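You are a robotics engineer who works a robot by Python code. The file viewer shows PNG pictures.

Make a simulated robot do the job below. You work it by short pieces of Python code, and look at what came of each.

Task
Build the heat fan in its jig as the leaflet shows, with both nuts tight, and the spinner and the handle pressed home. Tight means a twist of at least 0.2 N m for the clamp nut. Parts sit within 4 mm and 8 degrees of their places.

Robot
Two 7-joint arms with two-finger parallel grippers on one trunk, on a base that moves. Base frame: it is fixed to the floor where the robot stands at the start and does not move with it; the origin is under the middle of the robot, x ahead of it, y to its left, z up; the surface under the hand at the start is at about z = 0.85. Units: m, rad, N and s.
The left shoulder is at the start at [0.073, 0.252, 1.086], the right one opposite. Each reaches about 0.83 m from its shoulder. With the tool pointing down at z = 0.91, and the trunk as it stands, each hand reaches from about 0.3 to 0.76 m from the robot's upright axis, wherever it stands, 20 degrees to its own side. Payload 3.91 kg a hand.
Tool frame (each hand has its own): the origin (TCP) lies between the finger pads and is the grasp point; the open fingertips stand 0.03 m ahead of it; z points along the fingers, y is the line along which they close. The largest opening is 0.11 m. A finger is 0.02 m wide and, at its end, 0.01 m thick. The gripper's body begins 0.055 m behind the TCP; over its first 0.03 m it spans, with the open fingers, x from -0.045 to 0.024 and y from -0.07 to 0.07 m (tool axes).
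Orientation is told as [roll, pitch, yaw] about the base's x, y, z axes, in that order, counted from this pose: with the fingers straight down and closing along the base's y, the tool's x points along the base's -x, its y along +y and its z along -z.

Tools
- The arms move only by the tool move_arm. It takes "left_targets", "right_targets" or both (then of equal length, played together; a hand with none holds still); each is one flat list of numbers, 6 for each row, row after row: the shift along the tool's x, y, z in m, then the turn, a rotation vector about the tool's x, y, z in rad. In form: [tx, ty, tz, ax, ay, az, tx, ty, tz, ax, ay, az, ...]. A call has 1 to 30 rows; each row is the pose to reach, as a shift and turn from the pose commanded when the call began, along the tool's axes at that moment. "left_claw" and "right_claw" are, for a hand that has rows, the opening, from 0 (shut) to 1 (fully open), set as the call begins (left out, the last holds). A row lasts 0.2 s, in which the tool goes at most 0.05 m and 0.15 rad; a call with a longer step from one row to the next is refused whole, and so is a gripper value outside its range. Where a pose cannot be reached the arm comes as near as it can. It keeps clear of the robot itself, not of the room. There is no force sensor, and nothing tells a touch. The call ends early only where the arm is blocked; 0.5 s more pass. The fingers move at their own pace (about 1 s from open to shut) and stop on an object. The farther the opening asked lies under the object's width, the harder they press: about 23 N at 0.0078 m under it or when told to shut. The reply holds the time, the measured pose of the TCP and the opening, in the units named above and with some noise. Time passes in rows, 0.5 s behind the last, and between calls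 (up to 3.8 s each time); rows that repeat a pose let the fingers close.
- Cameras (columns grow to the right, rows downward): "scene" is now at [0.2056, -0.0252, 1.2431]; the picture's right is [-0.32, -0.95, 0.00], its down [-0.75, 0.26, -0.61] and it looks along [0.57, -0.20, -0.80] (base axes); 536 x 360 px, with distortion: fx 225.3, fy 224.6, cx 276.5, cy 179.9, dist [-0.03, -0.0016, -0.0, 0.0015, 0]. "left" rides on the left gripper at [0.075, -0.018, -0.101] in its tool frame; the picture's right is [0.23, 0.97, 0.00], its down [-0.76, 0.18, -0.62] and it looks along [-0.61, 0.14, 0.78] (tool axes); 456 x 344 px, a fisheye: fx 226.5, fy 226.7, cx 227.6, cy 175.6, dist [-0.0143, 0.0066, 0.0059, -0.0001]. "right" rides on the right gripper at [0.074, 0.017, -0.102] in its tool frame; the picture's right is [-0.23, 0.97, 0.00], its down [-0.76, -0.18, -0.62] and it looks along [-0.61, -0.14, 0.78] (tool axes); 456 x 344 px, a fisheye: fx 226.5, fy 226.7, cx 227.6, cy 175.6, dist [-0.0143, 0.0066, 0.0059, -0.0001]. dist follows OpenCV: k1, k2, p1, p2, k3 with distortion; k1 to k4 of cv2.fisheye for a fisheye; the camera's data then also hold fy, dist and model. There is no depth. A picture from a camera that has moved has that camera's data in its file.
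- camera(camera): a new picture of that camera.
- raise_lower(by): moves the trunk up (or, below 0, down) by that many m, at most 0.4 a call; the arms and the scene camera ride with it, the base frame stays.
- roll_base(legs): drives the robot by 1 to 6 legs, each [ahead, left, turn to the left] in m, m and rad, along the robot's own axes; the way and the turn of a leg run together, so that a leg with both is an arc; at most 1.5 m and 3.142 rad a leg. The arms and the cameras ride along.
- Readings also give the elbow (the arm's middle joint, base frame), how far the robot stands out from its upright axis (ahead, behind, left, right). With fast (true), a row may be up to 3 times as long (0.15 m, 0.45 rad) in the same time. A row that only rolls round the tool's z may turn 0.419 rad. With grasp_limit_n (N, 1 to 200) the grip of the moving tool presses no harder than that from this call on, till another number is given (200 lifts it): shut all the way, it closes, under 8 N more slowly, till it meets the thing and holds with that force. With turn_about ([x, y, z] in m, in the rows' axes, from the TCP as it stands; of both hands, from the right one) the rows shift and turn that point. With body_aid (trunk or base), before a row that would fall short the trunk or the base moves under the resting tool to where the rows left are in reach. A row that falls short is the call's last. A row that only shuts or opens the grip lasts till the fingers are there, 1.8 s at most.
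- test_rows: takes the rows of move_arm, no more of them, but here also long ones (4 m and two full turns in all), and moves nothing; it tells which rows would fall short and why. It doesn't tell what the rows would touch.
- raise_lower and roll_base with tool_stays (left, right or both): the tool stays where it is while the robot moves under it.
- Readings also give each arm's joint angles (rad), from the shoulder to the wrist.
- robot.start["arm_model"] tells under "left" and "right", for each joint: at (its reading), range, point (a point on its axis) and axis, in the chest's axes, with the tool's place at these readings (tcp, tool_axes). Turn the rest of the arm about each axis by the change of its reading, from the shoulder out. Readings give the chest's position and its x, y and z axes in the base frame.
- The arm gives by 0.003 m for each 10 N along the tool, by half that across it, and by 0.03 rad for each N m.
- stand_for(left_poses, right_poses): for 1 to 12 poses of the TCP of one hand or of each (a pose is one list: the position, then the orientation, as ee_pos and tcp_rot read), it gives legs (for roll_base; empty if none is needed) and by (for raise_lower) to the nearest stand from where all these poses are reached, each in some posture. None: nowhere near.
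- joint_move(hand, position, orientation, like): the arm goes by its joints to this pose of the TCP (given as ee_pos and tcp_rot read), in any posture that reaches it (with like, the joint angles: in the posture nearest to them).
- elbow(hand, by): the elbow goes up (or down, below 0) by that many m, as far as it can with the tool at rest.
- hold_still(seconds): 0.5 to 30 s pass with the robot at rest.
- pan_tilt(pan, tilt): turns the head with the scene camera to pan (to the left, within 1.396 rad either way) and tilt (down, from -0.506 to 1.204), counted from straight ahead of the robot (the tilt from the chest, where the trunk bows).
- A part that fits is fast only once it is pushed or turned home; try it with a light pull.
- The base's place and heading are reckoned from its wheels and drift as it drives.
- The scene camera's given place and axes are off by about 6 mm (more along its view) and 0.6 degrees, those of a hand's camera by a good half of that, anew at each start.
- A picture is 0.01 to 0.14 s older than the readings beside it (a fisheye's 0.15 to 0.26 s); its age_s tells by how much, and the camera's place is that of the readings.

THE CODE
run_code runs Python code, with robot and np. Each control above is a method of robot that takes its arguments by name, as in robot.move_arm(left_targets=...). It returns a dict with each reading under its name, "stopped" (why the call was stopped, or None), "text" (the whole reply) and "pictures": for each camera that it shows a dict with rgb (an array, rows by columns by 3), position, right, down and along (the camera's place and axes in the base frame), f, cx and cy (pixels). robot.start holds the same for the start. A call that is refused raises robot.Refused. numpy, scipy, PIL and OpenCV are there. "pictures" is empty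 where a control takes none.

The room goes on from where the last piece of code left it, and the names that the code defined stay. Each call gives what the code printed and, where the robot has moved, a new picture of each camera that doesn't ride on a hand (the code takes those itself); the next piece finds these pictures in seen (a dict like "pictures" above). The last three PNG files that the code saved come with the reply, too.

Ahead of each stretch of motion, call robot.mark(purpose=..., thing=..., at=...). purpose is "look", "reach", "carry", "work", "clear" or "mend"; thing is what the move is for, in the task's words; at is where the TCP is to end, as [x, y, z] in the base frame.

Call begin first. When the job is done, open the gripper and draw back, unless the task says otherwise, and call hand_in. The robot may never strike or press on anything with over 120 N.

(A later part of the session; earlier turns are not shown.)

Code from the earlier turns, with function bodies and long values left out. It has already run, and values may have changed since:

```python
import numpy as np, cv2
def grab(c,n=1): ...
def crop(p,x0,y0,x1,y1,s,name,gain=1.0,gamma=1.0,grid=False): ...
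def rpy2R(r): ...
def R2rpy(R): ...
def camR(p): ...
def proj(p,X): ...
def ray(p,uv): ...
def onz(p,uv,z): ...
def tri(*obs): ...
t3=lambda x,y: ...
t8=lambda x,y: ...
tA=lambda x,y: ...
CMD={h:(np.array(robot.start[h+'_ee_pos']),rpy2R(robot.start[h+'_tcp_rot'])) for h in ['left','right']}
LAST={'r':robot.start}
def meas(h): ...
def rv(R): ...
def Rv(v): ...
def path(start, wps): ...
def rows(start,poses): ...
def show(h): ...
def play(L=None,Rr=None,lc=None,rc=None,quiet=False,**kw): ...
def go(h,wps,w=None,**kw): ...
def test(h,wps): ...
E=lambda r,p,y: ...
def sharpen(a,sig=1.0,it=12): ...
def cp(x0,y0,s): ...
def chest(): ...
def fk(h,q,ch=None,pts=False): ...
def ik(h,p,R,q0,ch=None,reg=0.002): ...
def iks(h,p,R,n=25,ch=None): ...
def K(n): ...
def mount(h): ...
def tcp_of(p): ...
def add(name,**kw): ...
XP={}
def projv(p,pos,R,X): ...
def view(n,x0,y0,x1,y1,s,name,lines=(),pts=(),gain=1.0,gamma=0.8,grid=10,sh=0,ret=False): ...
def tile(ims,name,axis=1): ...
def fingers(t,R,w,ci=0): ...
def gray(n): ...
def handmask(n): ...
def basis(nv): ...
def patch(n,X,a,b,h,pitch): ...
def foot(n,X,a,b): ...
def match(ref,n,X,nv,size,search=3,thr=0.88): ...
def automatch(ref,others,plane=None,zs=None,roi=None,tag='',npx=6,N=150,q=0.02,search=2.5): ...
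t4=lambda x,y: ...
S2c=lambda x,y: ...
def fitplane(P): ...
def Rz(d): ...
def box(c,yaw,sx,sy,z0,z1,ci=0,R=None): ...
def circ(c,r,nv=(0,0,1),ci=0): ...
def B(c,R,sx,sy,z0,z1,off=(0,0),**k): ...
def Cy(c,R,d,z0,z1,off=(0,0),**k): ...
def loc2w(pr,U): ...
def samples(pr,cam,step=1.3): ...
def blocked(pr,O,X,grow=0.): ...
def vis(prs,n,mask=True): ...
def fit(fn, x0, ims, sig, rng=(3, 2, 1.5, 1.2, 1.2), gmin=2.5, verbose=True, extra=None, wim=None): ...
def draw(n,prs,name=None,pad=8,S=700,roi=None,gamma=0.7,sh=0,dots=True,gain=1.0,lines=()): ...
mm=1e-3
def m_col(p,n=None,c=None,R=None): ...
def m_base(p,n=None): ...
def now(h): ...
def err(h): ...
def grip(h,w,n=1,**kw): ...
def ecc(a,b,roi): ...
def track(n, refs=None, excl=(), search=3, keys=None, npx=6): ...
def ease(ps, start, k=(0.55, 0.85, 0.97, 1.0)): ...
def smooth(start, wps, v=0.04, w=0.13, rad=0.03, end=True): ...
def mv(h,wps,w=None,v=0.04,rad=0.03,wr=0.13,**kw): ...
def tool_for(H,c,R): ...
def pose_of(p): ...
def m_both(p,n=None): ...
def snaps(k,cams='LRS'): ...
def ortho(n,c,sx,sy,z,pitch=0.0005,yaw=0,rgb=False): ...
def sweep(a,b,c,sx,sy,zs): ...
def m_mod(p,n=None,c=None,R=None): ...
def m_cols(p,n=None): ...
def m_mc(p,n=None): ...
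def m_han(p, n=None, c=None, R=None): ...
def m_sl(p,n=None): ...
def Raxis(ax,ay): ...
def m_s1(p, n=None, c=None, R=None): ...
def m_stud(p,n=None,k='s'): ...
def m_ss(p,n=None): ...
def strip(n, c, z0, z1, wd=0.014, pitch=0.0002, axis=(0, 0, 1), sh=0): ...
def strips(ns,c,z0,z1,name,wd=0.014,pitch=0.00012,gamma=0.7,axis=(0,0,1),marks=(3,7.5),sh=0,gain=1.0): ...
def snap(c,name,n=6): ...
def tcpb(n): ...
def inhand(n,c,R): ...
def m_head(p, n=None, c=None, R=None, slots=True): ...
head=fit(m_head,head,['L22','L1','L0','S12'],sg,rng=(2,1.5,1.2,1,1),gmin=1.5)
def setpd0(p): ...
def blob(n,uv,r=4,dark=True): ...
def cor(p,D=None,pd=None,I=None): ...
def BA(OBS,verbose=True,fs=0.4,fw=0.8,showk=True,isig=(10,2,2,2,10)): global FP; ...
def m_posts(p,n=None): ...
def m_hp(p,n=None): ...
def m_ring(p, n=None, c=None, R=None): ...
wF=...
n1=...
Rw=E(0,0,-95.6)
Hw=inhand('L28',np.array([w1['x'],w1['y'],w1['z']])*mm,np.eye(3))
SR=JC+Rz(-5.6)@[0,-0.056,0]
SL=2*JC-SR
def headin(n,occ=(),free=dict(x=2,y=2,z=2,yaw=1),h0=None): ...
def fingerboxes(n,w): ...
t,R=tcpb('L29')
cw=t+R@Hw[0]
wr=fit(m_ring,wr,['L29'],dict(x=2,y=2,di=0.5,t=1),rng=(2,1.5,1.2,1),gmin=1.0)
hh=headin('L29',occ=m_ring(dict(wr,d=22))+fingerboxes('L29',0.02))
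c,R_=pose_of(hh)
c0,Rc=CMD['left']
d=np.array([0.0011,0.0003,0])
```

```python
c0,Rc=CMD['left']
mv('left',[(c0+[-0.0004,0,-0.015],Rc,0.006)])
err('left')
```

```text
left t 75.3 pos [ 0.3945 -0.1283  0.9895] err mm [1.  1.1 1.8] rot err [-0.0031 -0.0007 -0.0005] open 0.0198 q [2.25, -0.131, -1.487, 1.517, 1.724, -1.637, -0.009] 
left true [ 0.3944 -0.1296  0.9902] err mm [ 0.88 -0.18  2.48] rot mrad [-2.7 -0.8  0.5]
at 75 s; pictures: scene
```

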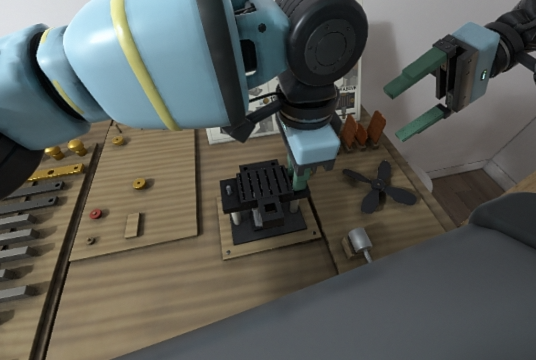

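```python
c0,Rc=CMD['left']
tg=np.array([0.5078,0.2452,0.8962])-[0.0009,0,0]; pre=tg+[0,0,0.014]
robot.mark(purpose='clear',thing='washer',at=[0.394,-0.13,1.03])
play(L=[(c0+[0,0,0.0012],Rc)],lc=0.029/0.11)
robot.mark(purpose='reach',thing='washer',at=[float(v) for v in tg])
mv('left',[(c0+[0,0,0.05],Rc,0.025),([0.45,0.07,1.035],Rw),(pre+[-0.003,-0.01,0.04],Rw),(pre,Rw,0.015)],rad=0.02)
```

```text
left t 75.9 pos [ 0.3946 -0.1282  0.9895] err mm [1.1 1.2 0.6] rot err [-0.0009  0.0011 -0.0005] open 0.0293 q [2.25, -0.131, -1.487, 1.517, 1.726, -1.639, -0.009] 
left t 79.9 pos [0.5084 0.2454 0.9106] err mm [1.5 0.2 0.4] rot err [-0.0009  0.0011 -0.0005] open 0.0288 q [2.037, 0.857, -1.496, 1.838, 1.546, -1.611, -0.689]
at 80 s; pictures: scene
```

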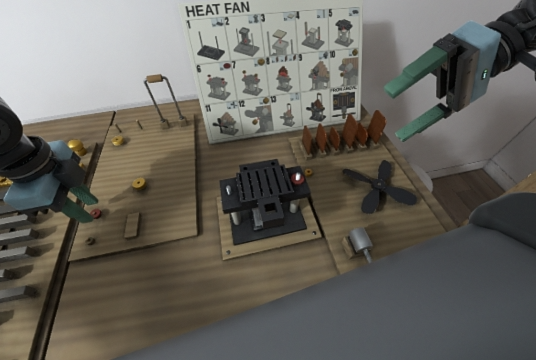

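```python
snaps(31); err('left'); print(tcpb('L31')[0])
w1=fit(m_ring,dict(wF,x=508.4,y=245.3,z=870.3,t=4.5,d=20.2),['L31'],dict(x=3,y=3),rng=(3,2,1.5,1.2))
tile([draw('L31',m_ring(w1),S=500,pad=35),view('S31',275,155,320,200,11,None,ret=True),view('R31',225,50,270,95,11,None,ret=True,sh=1)],'a.png')
```

```text
left true [0.5084 0.2443 0.9099] err mm [ 1.48 -0.9  -0.32] rot mrad [-0.3  1.3 -0.4]
[0.5084 0.2448 0.9102]
x=508.94(0.09) y=246.08(0.09) | n 78 med 0.14
at 80 s; pictures: a.png
```

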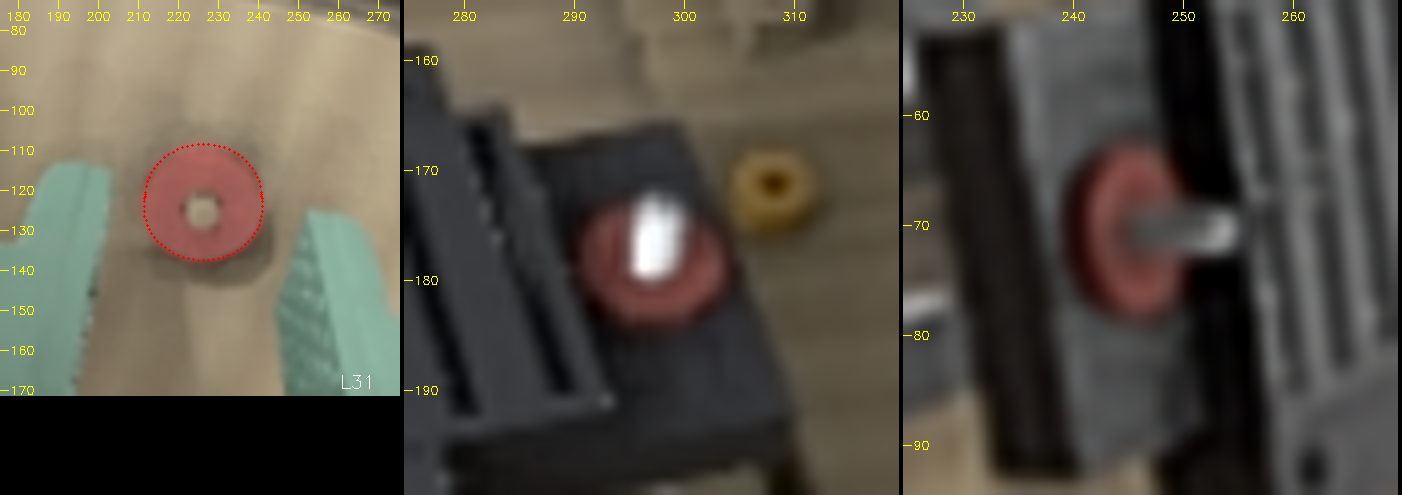

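```python
mv('left',[(tg+[0.0003,0.0004,0],Rw,0.01)])
grip('left',0)
```

```text
left t 80.9 pos [0.508  0.2445 0.8963] err mm [ 0.8 -1.1  0.1] rot err [-0.0029  0.0013 -0.0005] open 0.0288 q [2.011, 0.857, -1.503, 1.836, 1.524, -1.588, -0.691] 
left t 81.4 pos [0.508  0.2444 0.8962] err mm [ 0.8 -1.2  0. ] rot err [-0.0029  0.0013 -0.0005] open 0.0198 q [2.011, 0.857, -1.503, 1.836, 1.524, -1.588, -0.691]
at 81 s; pictures: scene
```

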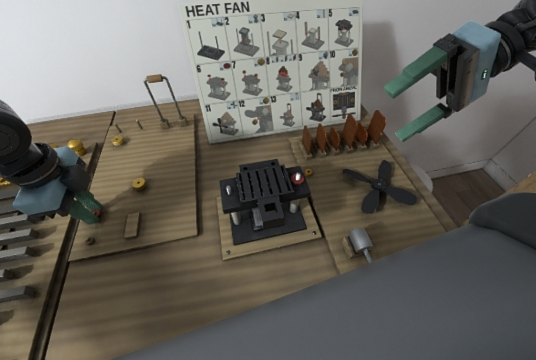

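```python
snaps(32,'L')
t,R=tcpb('L32'); cw=t+R@np.array([-0.001,0,0.026])
w1=fit(m_ring,dict(x=cw[0]*1e3,y=cw[1]*1e3,z=870.3,d=20,t=4.6,di=6.8),['L32'],dict(x=2,y=2),rng=(2,1.5,1.2),gmin=1.0)
draw('L32',m_ring(w1),'a.png',S=500,pad=25)
Hw=inhand('L32',np.array([w1['x'],w1['y'],w1['z']])*mm,np.eye(3)); print(Hw[0])
t=SL+[0.0007,0.0003,0.987]-Rw@Hw[0]-[0.0011,0,0.0006]; c0=CMD['left'][0]
robot.mark(purpose='carry',thing='washer',at=[float(t[0]),float(t[1]),0.990])
mv('left',[(c0+[0,0,0.05],Rw,0.025),([0.45,0.10,1.03],Rw),(t+[0.003,0.015,0.016],Rw),(t+[0,0,0.008],Rw,0.015),(t,Rw,0.008)],rad=0.02)
```

```text
x=508.04(0.13) y=244.24(0.09) | n 88 med 0.34
[-0.0002  0.      0.0256]
left t 84.6 pos [ 0.4057 -0.0189  1.0137] err mm [1.  0.3 1.7] rot err [-0.0029  0.0013 -0.0005] open 0.0198 q [2.272, 0.194, -1.433, 1.812, 1.782, -1.689, -0.024]
at 85 s; pictures: scene, a.png
```

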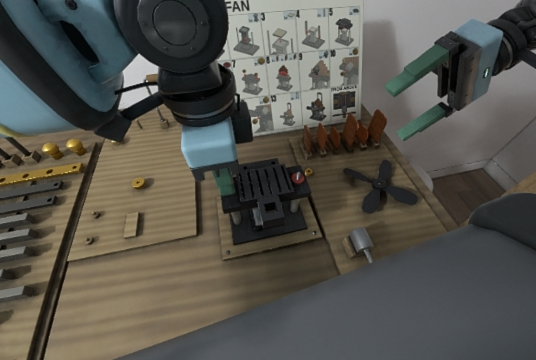

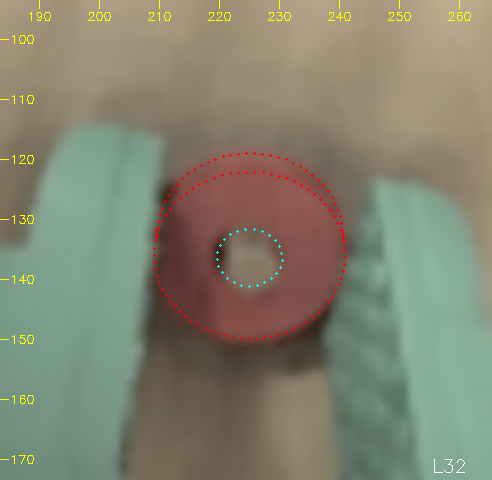

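```python
snaps(33); err('left')
t,R=tcpb('L33'); cw=t+R@Hw[0]
wr=fit(m_ring,dict(x=cw[0]*1e3,y=cw[1]*1e3,z=cw[2]*1e3,d=20,t=4.7,di=6.8),['L33'],dict(x=2,y=2),rng=(2,1.5,1.2,1),gmin=1.0)
hh=headin('L33',occ=m_ring(dict(wr,d=22))+fingerboxes('L33',0.02),h0=dict(head,x=400,y=-75,z=947,yaw=-5.6,rx=0,ry=0))
c,R_=pose_of(hh); print('stud',c+R_@[0,0.056,0],'washer z',cw[2])
draw('L33',m_ring(wr)+m_head(hh),'a.png',S=900,roi=(140,80,320,215),gamma=0.55,gain=1.3)
strips(['L33','S33','R33','R31'],SL,0.945,1.01,'b.png',wd=0.018,pitch=0.0001,marks=(3,10))
```

```text
left true [ 0.4059 -0.0196  1.0135] err mm [ 1.26 -0.5   1.5 ] rot mrad [-2.   1.2  0.1]
x=405.63(0.12) y=-19.19(0.09) | n 81 med 0.36
x=400.25(0.09) y=-74.24(0.10) z=947.80(0.17) yaw=-5.51(0.10) | n 389 med 0.2
stud [ 0.4056 -0.0185  0.9478] washer z 0.98798747644676
L33 picture right = [-1.  -0.1  0. ]
S33 picture right = [ 0.02 -1.    0.  ]
R33 picture right = [ 0.98 -0.21  0.  ]
R31 picture right = [ 0.98 -0.21  0.  ]
at 85 s; pictures: a.png, b.png
```

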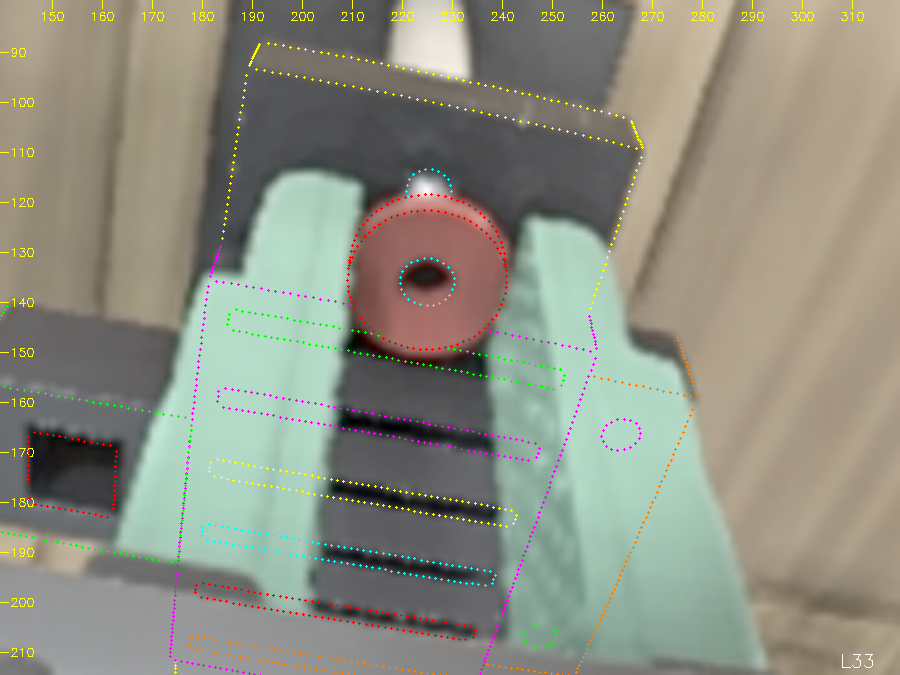

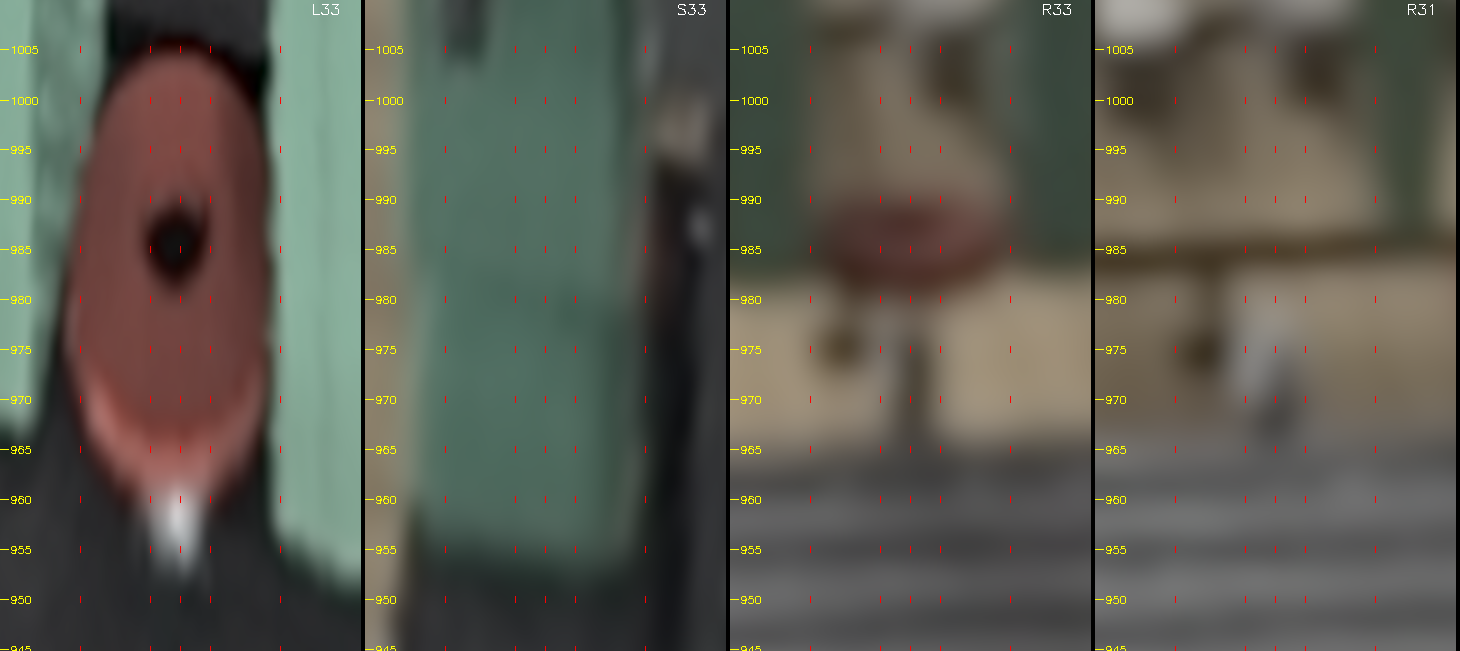

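```python
c0,Rc=CMD['left']; d=np.array([0.0,0.0004,0])
mv('left',[(c0+d+[0,0,-0.003],Rc,0.004),(c0+d+[0,0,-0.011],Rc,0.004)],rad=0.001)
err('left')
snaps(34,'LR')
tile([view(n,195,100,255,160,10,None,ret=True) for n in ['L33','L34']],'a.png')
```

```text
left t 85.5 pos [ 0.4057 -0.0198  1.0011] err mm [ 1.  -1.   0.1] rot err [-0.0029  0.0013 -0.0005] open 0.0198 q [2.253, 0.195, -1.447, 1.822, 1.759, -1.677, -0.021] 
left true [ 0.406  -0.0203  1.0016] err mm [ 1.34 -1.54  0.6 ] rot mrad [-4.3 -0.4 -0.9]
at 86 s; pictures: scene, a.png
```

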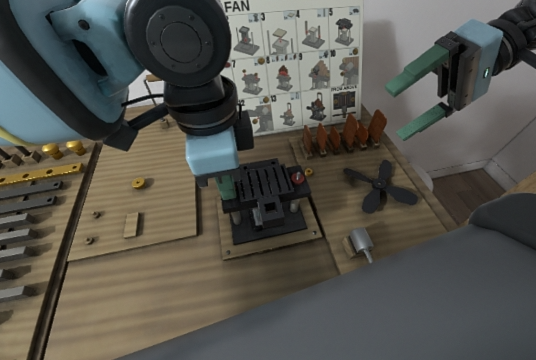

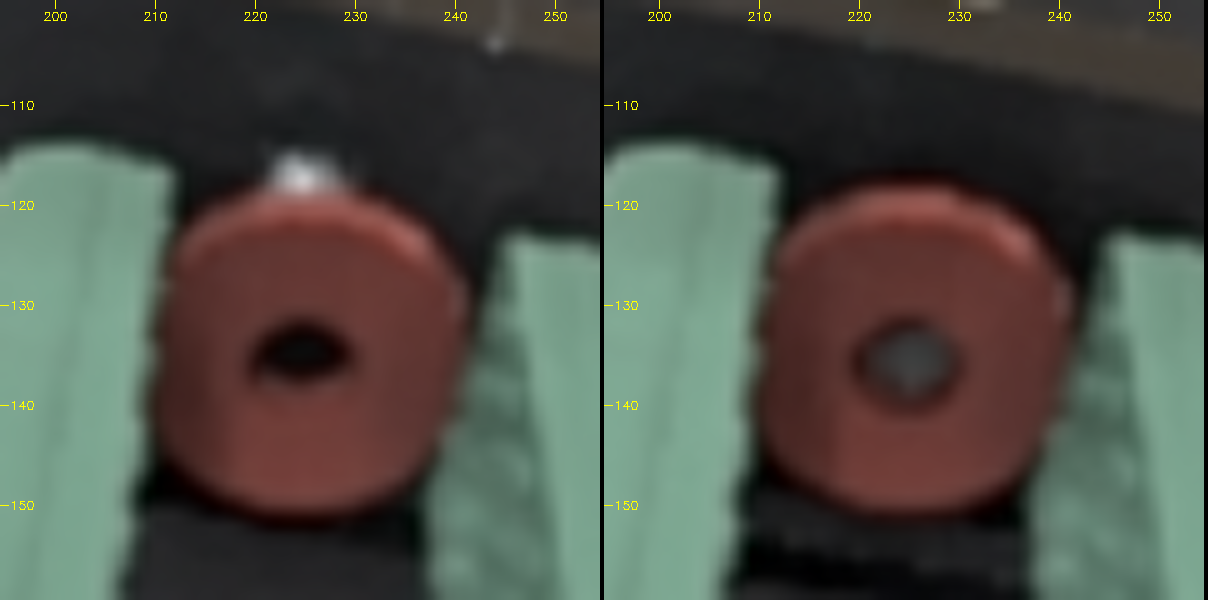

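```python
c0,Rc=CMD['left']
mv('left',[([c0[0],c0[1]+0.0003,0.9888],Rc,0.006)])
c0,Rc=CMD['left']; Rn=E(0,0,-10)
tg=np.array([0.5562,0.1609,0.8985])-[0.0011,0,0.0002]; pre=tg+[0,0,0.016]
for S_ in (SR,SL):
    test('left',[(S_+[0,0,1.02],E(0,0,-20)),(S_+[0,0,1.01],E(0,0,65))]+[(S_+[0,0,1.005],E(0,0,a)) for a in range(35,-256,-30)])
robot.mark(purpose='clear',thing='washer',at=[0.405,-0.019,1.03])
play(L=[(c0+[0,0,0.0008],Rc)],lc=0.036/0.11)
robot.mark(purpose='reach',thing='nut',at=[float(v) for v in tg])
mv('left',[(c0+[0,0,0.045],Rc,0.025),([0.48,0.08,1.02],E(0,0,-55)),(pre+[-0.005,-0.005,0.035],Rn),(pre,Rn,0.015)],rad=0.02)
```

```text
left t 86.3 pos [ 0.4057 -0.0185  0.9905] err mm [ 1.  -0.   1.7] rot err [-0.0031 -0.0007 -0.0005] open 0.0198 q [2.234, 0.199, -1.461, 1.833, 1.738, -1.663, -0.019] 
every row is in reach
every row is in reach
left t 86.9 pos [ 0.4056 -0.0183  0.9901] err mm [0.9 0.2 0.5] rot err [-0.0011 -0.0009 -0.0005] open 0.0358 q [2.234, 0.199, -1.461, 1.833, 1.738, -1.665, -0.019] 
left t 90.8 pos [0.5559 0.1613 0.9139] err mm [ 0.8  0.4 -0.4] rot err [ 0.002  -0.0003  0.0035] open 0.0358 q [2.149, 0.565, -1.642, 1.58, 1.618, -1.532, 0.84]
at 91 s; pictures: scene
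```

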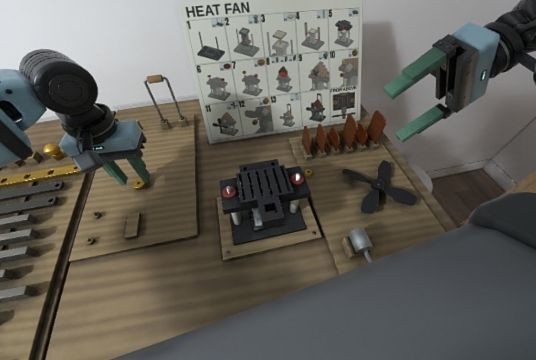

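```python
snaps(35); err('left'); print(tcpb('L35')[0])
n1b=fit(m_ring,dict(n1,d=26),['L35'],dict(x=3,y=3,z=2,t=2,di=1),rng=(3,2,1.5,1.2))
n1c=fit(m_ring,dict(n1b),['L35','L3b','L1','L22','S33','R33'],dict(x=3,y=3,z=2,t=2,di=1,d=1),rng=(2,1.5,1.2))
tile([draw('L35',m_ring(n1b),S=700,pad=25),view('S35',215,155,315,215,8,None,ret=True)],'a.png')
```

```text
left true [0.5546 0.1625 0.9145] err mm [-0.47  1.6   0.18] rot mrad [ 1.  -1.4  2.8]
[0.5553 0.1619 0.9142]
x=556.03(0.29) y=161.76(0.06) z=868.85(0.66) t=0.23(0.37) di=6.12(0.21) | n 151 med 0.2
x=555.35(0.06) y=161.74(0.05) z=870.57(0.18) d=25.90(0.09) t=-0.15(0.23) di=6.22(0.17) | n 445 med 0.39
at 91 s; pictures: a.png
```

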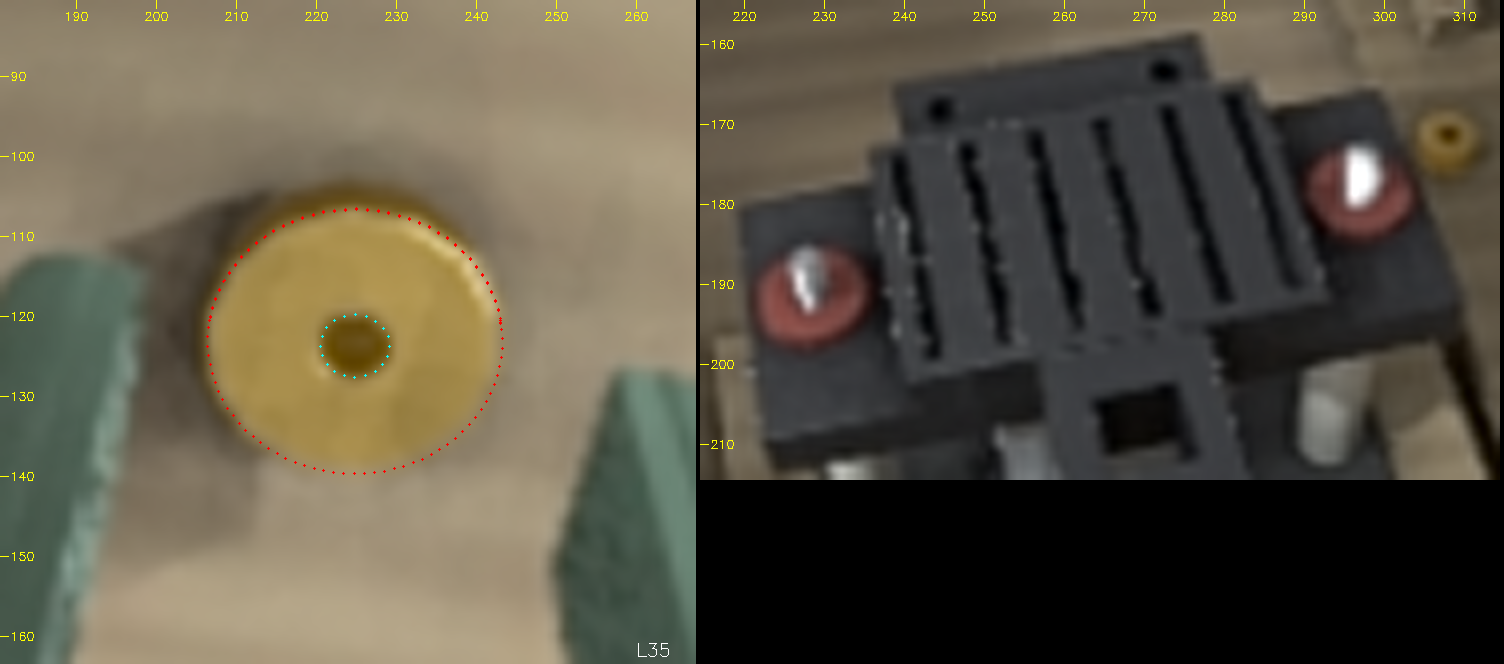

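```python
ob=[(K(n),blob(n,proj(K(n),XP['n1'])[0],r)) for n,r in (('L35',5.5),('L3b',4),('L1',3),('S33',2.2),('S26',2.2),('S12',2.2),('L14',2.5),('L19',2.5))]
print(tri(*ob)); print(tri(*ob[:3]))
for z in (0.871,0.872,0.873,0.874): print(z,onz(K('L35'),ob[0][1],z))
strips(['L3b','R6','R33','S33','L14','L19'],XP['n1']*[1,1,0],0.845,0.895,'a.png',wd=0.017,pitch=0.00013,marks=(13,))
```

```text
(array([0.5557, 0.161 , 0.8737]), [2.8, 0.4, 0.2, 0.2, 0.2, 0.2, 0.4, 0.1])
(array([0.5563, 0.1616, 0.8714]), [2.0, 0.9, 0.5])
0.871 [0.5549 0.1617 0.871 ]
0.872 [0.5545 0.1617 0.872 ]
0.873 [0.554  0.1617 0.873 ]
0.874 [0.5535 0.1617 0.874 ]
L3b picture right = [ 0.55 -0.84  0.  ]
R6 picture right = [ 0.92 -0.39  0.  ]
R33 picture right = [ 0.92 -0.39  0.  ]
S33 picture right = [ 0.46 -0.89  0.  ]
L14 picture right = [ 0.68 -0.73  0.  ]
L19 picture right = [ 0.46 -0.89  0.  ]
at 91 s; pictures: a.png
```

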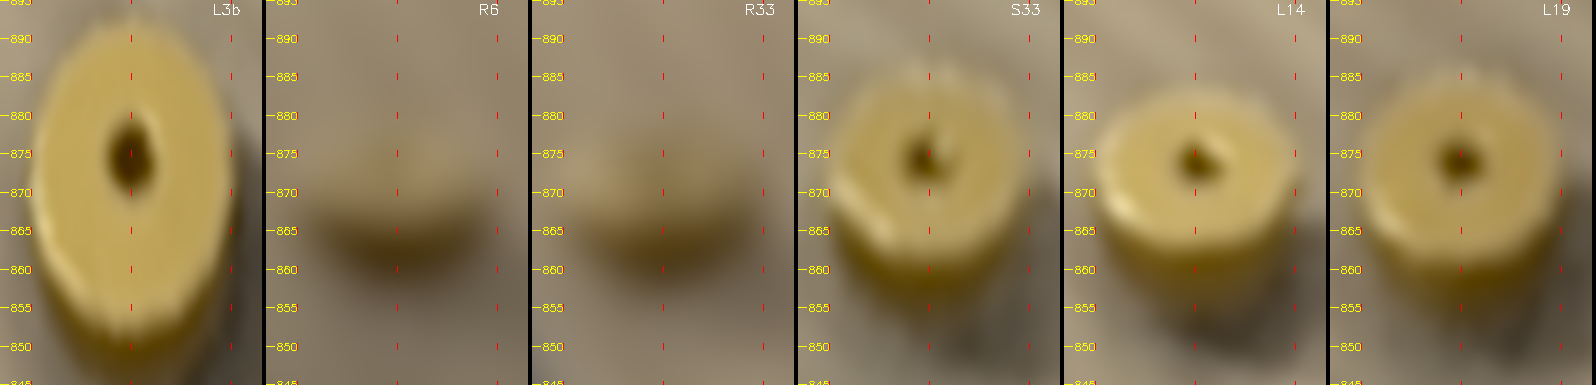

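```python
c0,Rc=CMD['left']
mv('left',[([c0[0]-0.0006,c0[1]-0.0002,0.8971],Rc,0.01)])
grip('left',0)
```

```text
left t 91.7 pos [0.5556 0.1594 0.8977] err mm [ 1.1 -1.3  0.6] rot err [ 0.002  -0.0003  0.0015] open 0.0358 q [2.121, 0.564, -1.651, 1.581, 1.593, -1.508, 0.843] 
left t 92.4 pos [0.5555 0.1607 0.8978] err mm [1.  0.  0.7] rot err [-0.003   0.0005  0.0015] open 0.0232 q [2.119, 0.565, -1.648, 1.58, 1.595, -1.506, 0.84]
at 92 s; pictures: scene
```

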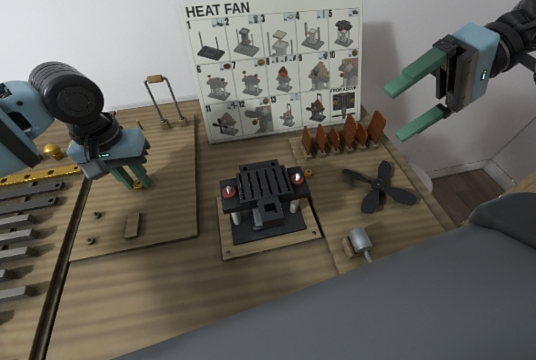

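```python
snaps(36,'L')
t,R=tcpb('L36'); uvh=blob('L36',(224.5,136),6); cn=onz(K('L36'),uvh,0.8723)
Hn=inhand('L36',cn,np.eye(3)); print(uvh,Hn[0],t)
view('L36',185,100,265,170,9,'a.png',lines=circ(cn,0.013)+circ(cn,0.003))
Rn=E(0,0,60)
t=SR+[0.0004,0.0002,0.9925]-Rn@Hn[0]-[0.0011,0,0.0006]; c0=CMD['left'][0]
robot.mark(purpose='carry',thing='nut',at=[float(t[0]),float(t[1]),1.01])
mv('left',[(c0+[0,0,0.05],None,0.025),([0.49,0.04,1.035],E(0,0,20)),(t+[0.008,0.018,0.016],Rn),(t+[0,0,0.008],Rn,0.015),(t,Rn,0.008)],rad=0.02)
```

```text
[224.3237 138.9638] [-0.002  -0.0001  0.0255] [0.5552 0.161  0.8978]
left t 96.0 pos [ 0.3933 -0.1327  1.0179] err mm [ 0.9 -0.1  0.5] rot err [-0.006  -0.0023 -0.0022] open 0.0232 q [2.41, -0.136, -1.569, 1.489, 1.888, -1.55, 2.667]
at 96 s; pictures: scene, a.png
```

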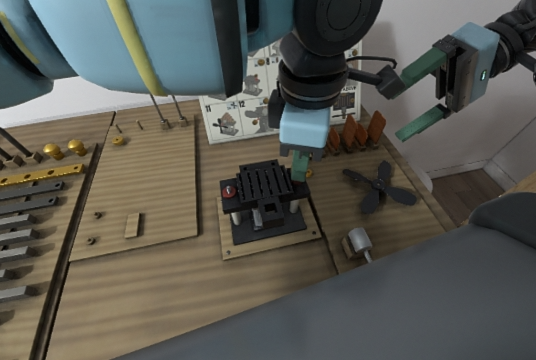

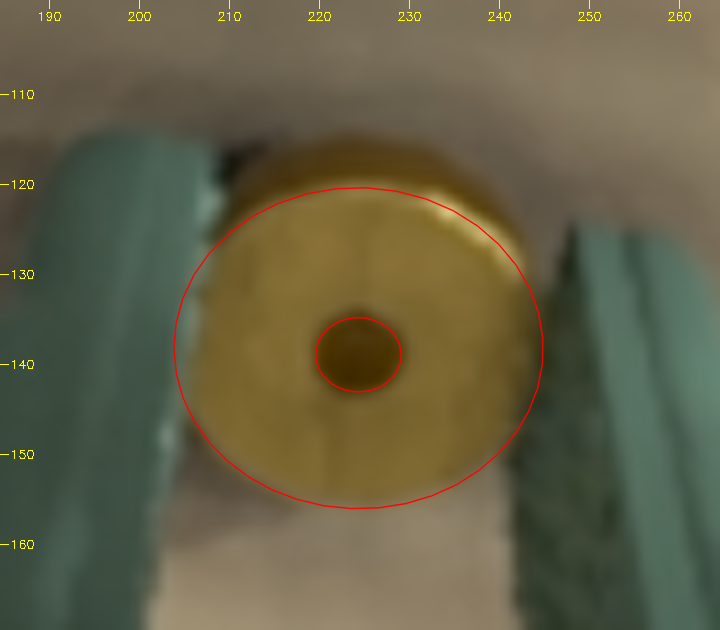

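```python
snaps(37); err('left')
t,R=tcpb('L37'); cw=t+R@Hn[0]; uv=blob('L37',uvh,6); print(uv,uvh,cw)
occ=m_ring(dict(x=cw[0]*1e3,y=cw[1]*1e3,z=cw[2]*1e3,d=28,t=10))+fingerboxes('L37',0.026)
hh=headin('L37',occ=occ,h0=dict(head,x=400,y=-75,z=947,yaw=-5.6,rx=0,ry=0))
c,R_=pose_of(hh); print('stud',c+R_@[0,-0.056,0])
draw('L37',m_head(hh),'a.png',S=900,roi=(120,50,330,215),gamma=0.55,gain=1.3)
strips(['L37','S37','R37','R35'],SR,0.945,1.015,'b.png',wd=0.018,pitch=0.0001,marks=(3,13))
```

```text
left true [ 0.3911 -0.1316  1.0186] err mm [-1.31  0.98  1.2 ] rot mrad [-5.9 -2.7 -1.9]
[224.331  138.9008] [224.3237 138.9638] [ 0.3933 -0.1306  0.9928]
x=398.89(0.07) y=-75.86(0.11) z=945.78(0.16) yaw=-5.59(0.09) | n 436 med 0.19
stud [ 0.3934 -0.1316  0.9458]
L37 picture right = [ 0.94 -0.34  0.  ]
S37 picture right = [-0.47 -0.88  0.  ]
R37 picture right = [ 0.97 -0.26  0.  ]
R35 picture right = [ 0.97 -0.26  0.  ]
at 96 s; pictures: a.png, b.png
```

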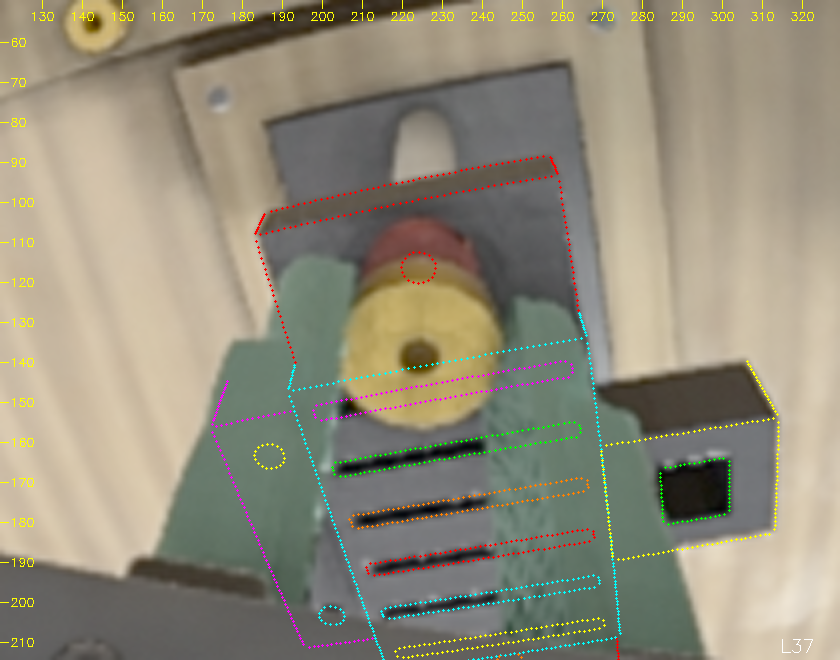

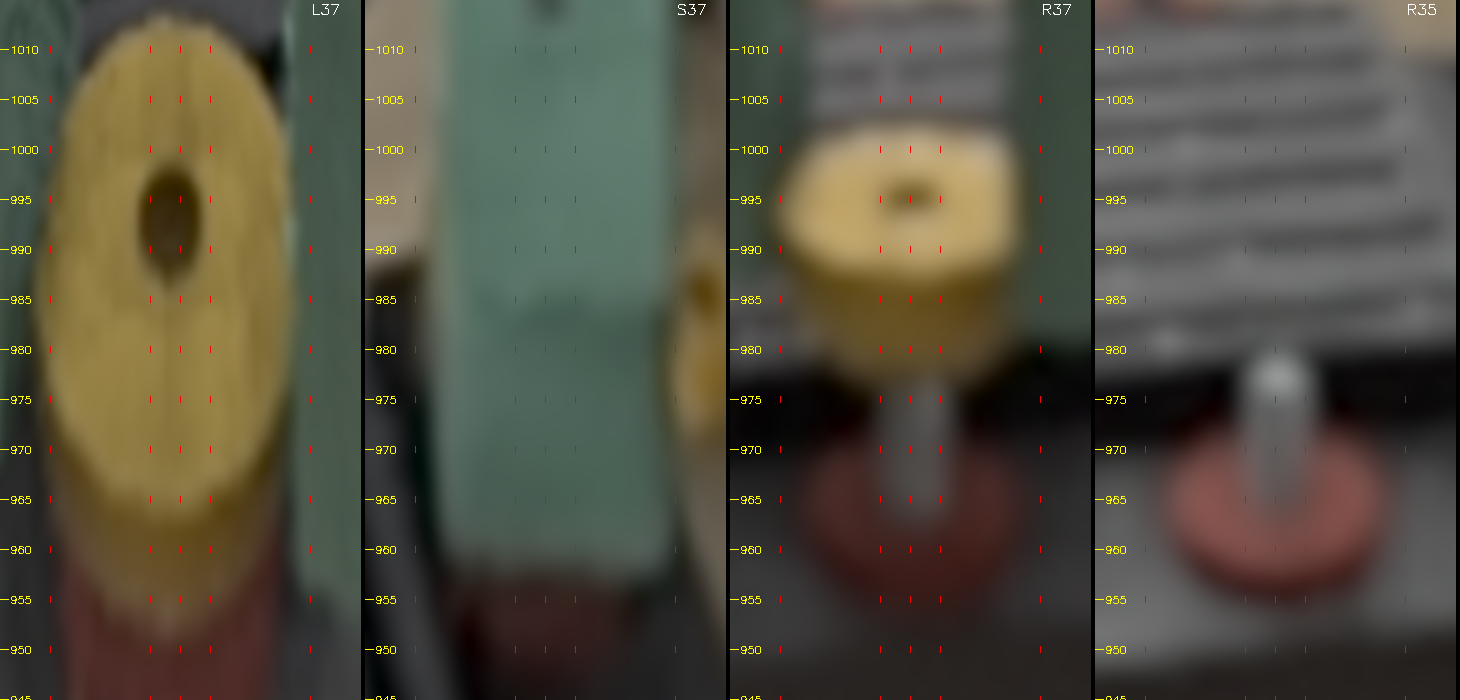

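```python
c0,Rc=CMD['left']; d=np.array([0.0004,-0.0007,0])
mv('left',[(c0+d+[0,0,-0.003],Rc,0.004),(c0+d+[0,0,-0.0085],Rc,0.003)],rad=0.001)
err('left')
```

```text
left t 96.8 pos [ 0.3955 -0.1335  1.0096] err mm [ 2.7 -0.2  0.7] rot err [-0.0055 -0.0015 -0.0022] open 0.0232 q [2.398, -0.138, -1.581, 1.489, 1.878, -1.539, 2.667] 
left true [ 0.3922 -0.1324  1.0096] err mm [-0.62  0.94  0.67] rot mrad [-4.2 -0.4 -2.2]
at 97 s; pictures: scene
```

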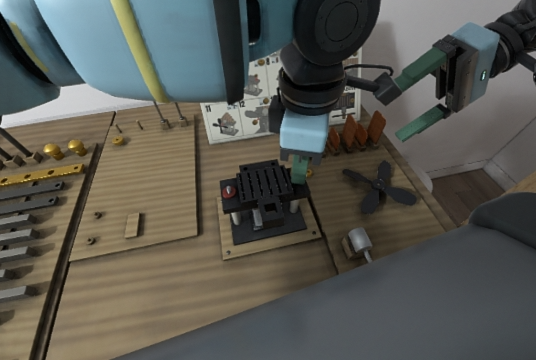

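```python
snaps(38,'LR')
print(blob('L38',uvh,6))
strips(['L37','L38','R37','R38'],SR,0.945,1.015,'b.png',wd=0.018,pitch=0.0001,marks=(3,13))
```

```text
[224.2907 138.9535]
L37 picture right = [ 0.94 -0.34  0.  ]
L38 picture right = [ 0.95 -0.31  0.  ]
R37 picture right = [ 0.97 -0.26  0.  ]
R38 picture right = [ 0.97 -0.26  0.  ]
at 97 s; pictures: b.png
```

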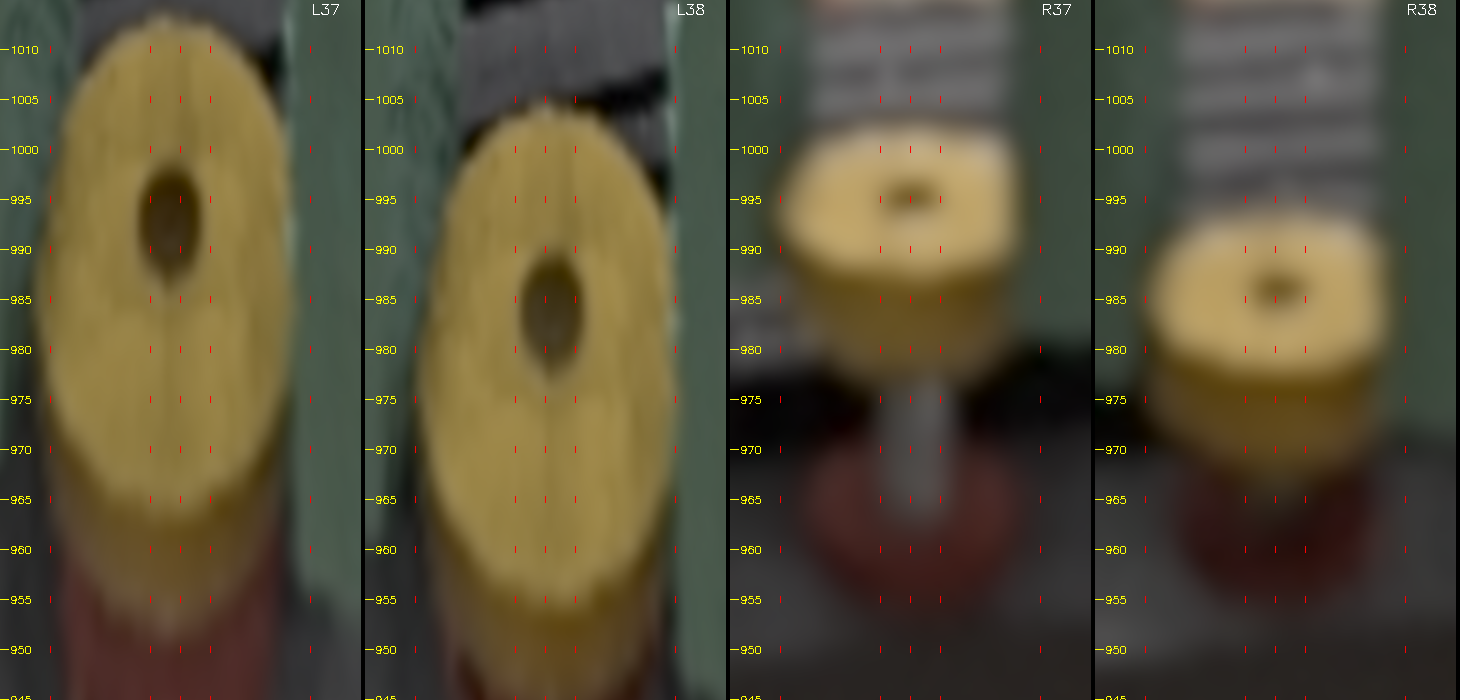

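```python
c0,Rc=CMD['left']
mv('left',[(c0+[0,0,-0.0045],Rc,0.003)])
err('left')
```

```text
left t 97.4 pos [ 0.3955 -0.1339  1.0054] err mm [ 2.7 -0.6  1. ] rot err [-0.0037 -0.0025 -0.0022] open 0.0232 q [2.393, -0.138, -1.585, 1.492, 1.873, -1.536, 2.67] 
left true [ 0.392  -0.1334  1.0057] err mm [-0.76 -0.06  1.3 ] rot mrad [-3.  -2.2 -2.2]
at 97 s; pictures: scene
```

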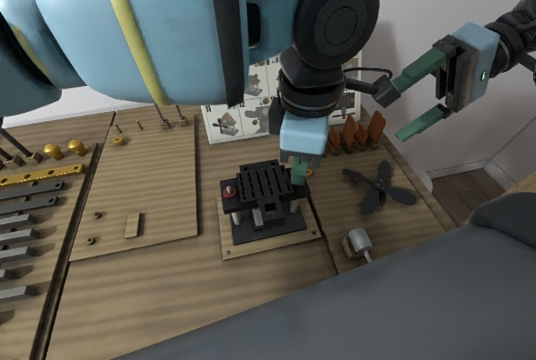

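```python
c0,Rc=CMD['left']
mv('left',[(c0+[0,0,-0.0025],Rc,0.003)])
err('left')
```

```text
left t 97.8 pos [ 0.3955 -0.1339  1.0054] err mm [ 2.7 -0.6  3.5] rot err [-0.0037 -0.0025 -0.0022] open 0.0232 q [2.393, -0.14, -1.585, 1.492, 1.871, -1.538, 2.67] 
left true [ 0.3921 -0.1334  1.0057] err mm [-0.74 -0.08  3.79] rot mrad [-3.3 -2.7 -1.8]
at 98 s; pictures: scene
```

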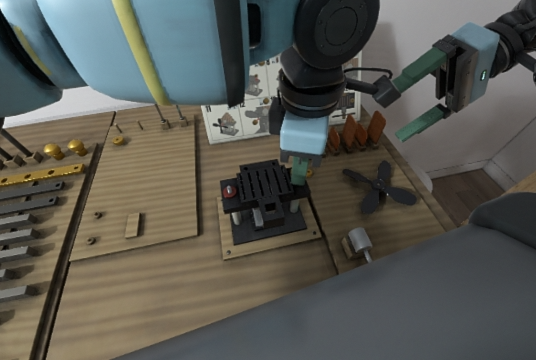

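```python
def twist(h,deg,off=(0,0),dz=0.,step=0.3,w=None,**kw):
    # roll about the tool's z through the point off; positive = clockwise from above with the tool down
    a=np.radians(deg); n=max(1,int(np.ceil(abs(a)/step))); rw=[]
    for i in range(1,n+1): rw+=[0.,0.,float(dz*i/n),0.,0.,float(a*i/n)]
    ar={h+'_targets':rw}; o=np.array([off[0],off[1],0.])
    if np.any(o): ar['turn_about']=[float(v) for v in o]
    if w is not None: ar[h+'_claw']=float(w/0.11)
    r=robot.move_arm(**ar,**kw); LAST['r']=r
    c,R=CMD[h]; R2_=R@Rv([0,0,a]); CMD[h]=(c+R@o+R[:,2]*dz-R2_@o,R2_)
    if r['stopped']: print('STOPPED',r['text'])
    show(h); return r
robot.mark(purpose='work',thing='nut',at=[0.394,-0.131,1.002])
twist('left',150,off=(-0.0015,0)); err('left')
```

```text
left t 100.1 pos [ 0.3945 -0.131   1.0058] err mm [ 0.9 -0.5  3.9] rot err [-0.004   0.004  -0.0002] open 0.0232 q [2.248, -0.138, -1.443, 1.497, 1.723, -1.682, 0.087] 
left true [ 0.394  -0.1302  1.004 ] err mm [0.43 0.36 2.11] rot mrad [-2.9  4.8  0.8]
at 100 s; pictures: scene
```

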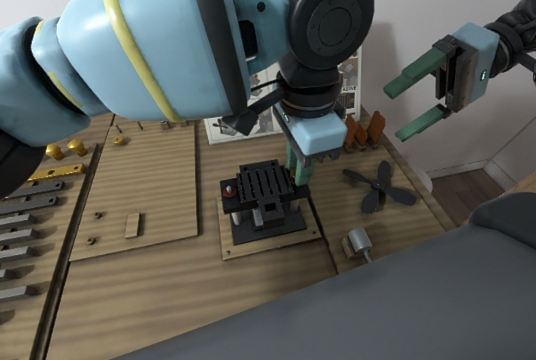

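```python
snaps(39,'LR')
twist('left',160,off=(-0.0015,0)); err('left')
```

```text
left t 102.4 pos [ 0.3956 -0.1319  1.0049] err mm [1.5 1.5 3. ] rot err [ 0.0022 -0.0002  0.0071] open 0.0232 q [2.166, -0.164, -1.365, 1.482, 1.632, -1.772, -2.695] 
left true [ 0.3938 -0.133   1.0047] err mm [-0.24  0.44  2.87] rot mrad [3.4 0.7 6.5]
at 102 s; pictures: scene
```

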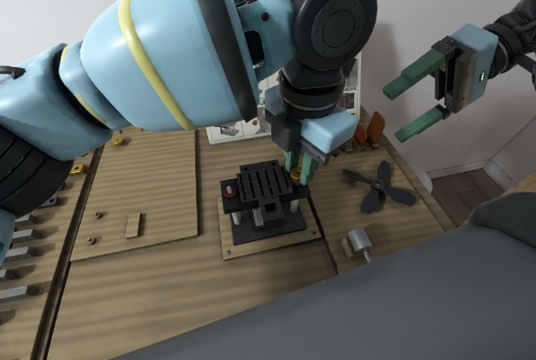

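```python
snaps(40,'LR')
strips(['R38','R39','R40','L39','L40'],SR,0.945,1.005,'b.png',wd=0.016,pitch=0.0001,marks=(3,13))
for n in ['L38','L39','L40']: print(n,blob(n,uvh,6),tcpb(n)[0])
```

```text
R38 picture right = [ 0.97 -0.26  0.  ]
R39 picture right = [ 0.97 -0.26  0.  ]
R40 picture right = [ 0.97 -0.26  0.  ]
L39 picture right = [-0.98 -0.2   0.  ]
L40 picture right = [ 0.85  0.53 -0.  ]
L38 [224.2907 138.9535] [ 0.3939 -0.1329  1.0096]
L39 [224.3794 138.3091] [ 0.3942 -0.1306  1.0049]
L40 [224.231 139.216] [ 0.3947 -0.1324  1.0048]
at 102 s; pictures: b.png
```

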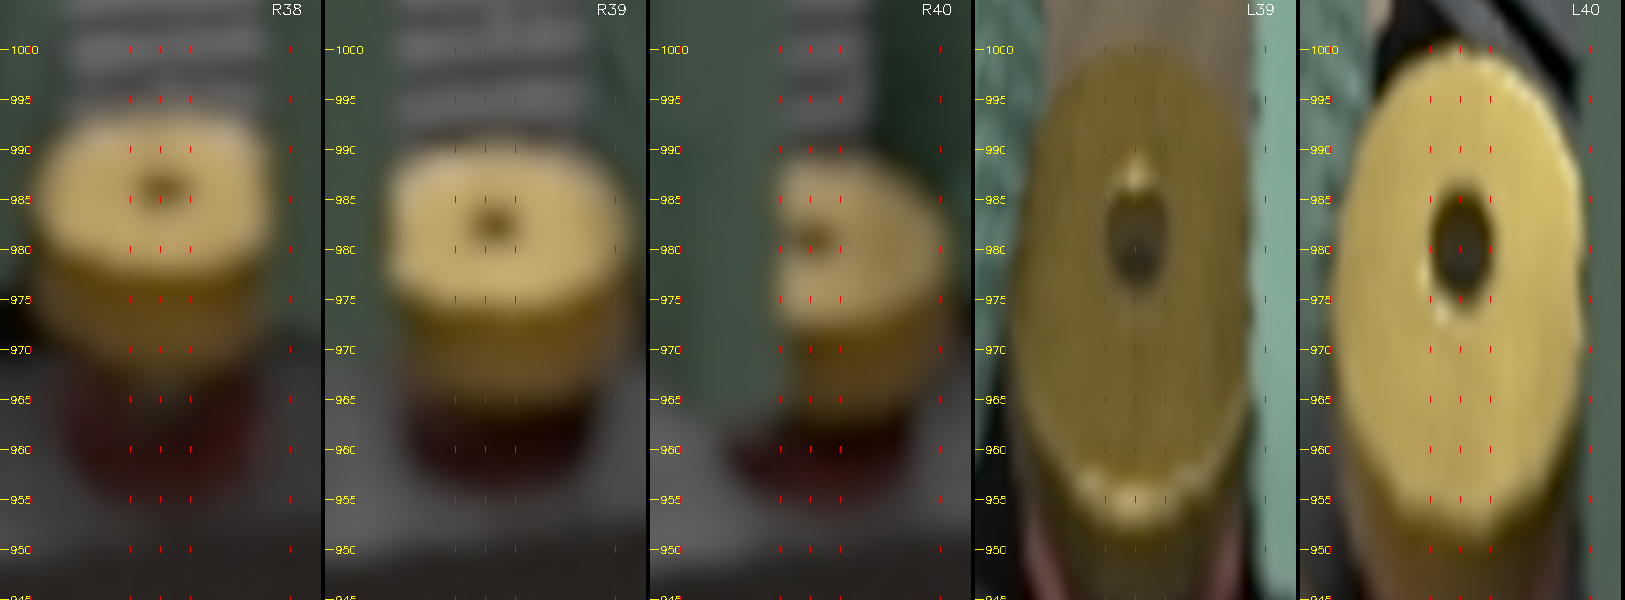

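```python
def reg(a,b,roi):
    x0,y0,x1,y1=roi; W=np.eye(2,3,dtype=np.float32)
    cv2.findTransformECC(gray(a)[y0:y1,x0:x1].copy(),gray(b)[y0:y1,x0:x1].copy(),W,cv2.MOTION_TRANSLATION,(3,100,1e-6),None,1); return W[:,2]
for n in ['R37','R38','R39','R40']:
    s=reg('R35',n,(222,18,272,50)); s2=reg('R35',n,(165,35,225,110))
    u0=proj(K(n),SR+[0,0,{'R37':.995,'R38':.986,'R39':.9825,'R40':.981}[n]])[0]; u=blob(n,u0,2.2)
    print(n,s,s2,u,u-(s+s2)/2)
print((proj(K('R35'),SR+[0,0,.982])-proj(K('R35'),SR+[0,0,.981])))
tile([view(n,228,50,278,92,10,None,ret=True,sh=1,gamma=0.6) for n in ['R38','R39','R40']],'a.png')
```

```text
R37 [0.4177 0.1304] [-0.092  0.043] [266.1886  69.7954] [266.0258  69.7087]
R38 [0.4886 0.119 ] [-0.0237 -0.0784] [259.716   70.2551] [259.4835  70.2347]
R39 [0.5339 0.2395] [0.2289 0.4611] [257.1832  70.5938] [256.8018  70.2435]
R40 [0.0518 0.4431] [-0.286   0.3392] [256.1529  67.7433] [256.27    67.3522]
[[ 0.677  -0.0207]]
at 102 s; pictures: a.png
```

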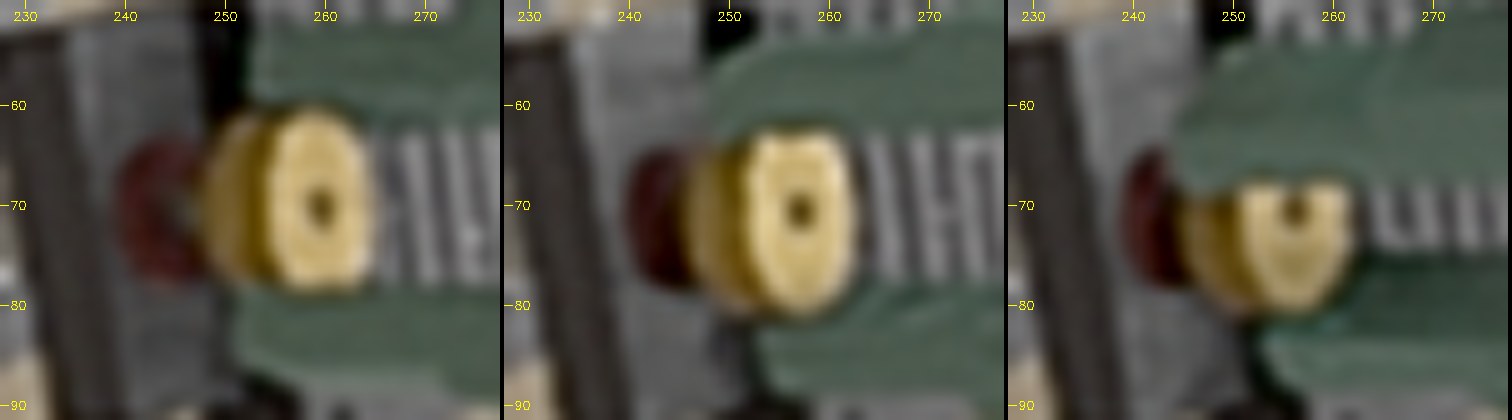

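```python
def yaw_now(h): return np.degrees(R2rpy(CMD[h][1])[2])
def rollpath(p0,p1,R,deg,step=0.4,lead=0):
    a=np.radians(deg); n=max(1,int(np.ceil(abs(a)/step)))
    return [(p0,R)]*lead+[(p0+(p1-p0)*i/n,R@Rv([0,0,a*i/n])) for i in range(1,n+1)]
def rawplay(h,poses,angles,w=None,**kw):
    # rows with their roll given outright, so that turns past 180 degrees keep their sense
    c,R=CMD[h]; rw=[]
    for p,a in zip(poses,angles): rw+=[float(v) for v in R.T@(p-c)]+[0.,0.,float(a)]
    ar={h+'_targets':rw}
    if w is not None: ar[h+'_claw']=float(w/0.11)
    r=robot.move_arm(**ar,**kw); LAST['r']=r; CMD[h]=(np.array(poses[-1],float),R@Rv([0,0,angles[-1]]))
    if r['stopped']: print('STOPPED',r['text'])
    return r
def unwind(h,A,deg,w=0.033):
    a=np.radians(deg); n=int(np.ceil(a/0.41))
    rawplay(h,[A]*(n+1),[0]+[-a*i/n for i in range(1,n+1)],w=w); show(h)
def screw(h,deg,step=0.35,w=0,**kw):
    a=np.radians(deg); n=int(np.ceil(a/step)); A=CMD[h][0]
    rawplay(h,[A]*(n+1),[0]+[a*i/n for i in range(1,n+1)],w=w,**kw); show(h)
c,R=CMD['left']; AR=c+R@np.array([-0.0015,0,0]); AR[2]=1.0040; print(AR)
unwind('left',AR,315); err('left')
snaps(41,'R')
screw('left',315); err('left')
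```

```text
[ 0.3936 -0.132   1.004 ]
left t 105.8 pos [ 0.3953 -0.1311  1.0022] err mm [ 1.7  0.9 -1.8] rot err [0.0027 0.001  0.0015] open 0.0333 q [2.534, -0.154, -1.744, 1.491, 2.04, -1.388, 2.697] 
left true [ 0.3943 -0.1325  1.0042] err mm [ 0.75 -0.5   0.2 ] rot mrad [2.7 0.8 0.6]
left t 110.6 pos [ 0.3957 -0.1311  1.0022] err mm [ 2.1  0.9 -1.8] rot err [-0.0026  0.0012  0.0011] open 0.0233 q [2.19, -0.15, -1.395, 1.494, 1.662, -1.733, -2.7] 
left true [ 0.3947 -0.1324  1.0036] err mm [ 1.14 -0.34 -0.42] rot mrad [-2.9 -0.9  0.9]
at 111 s; pictures: scene
```

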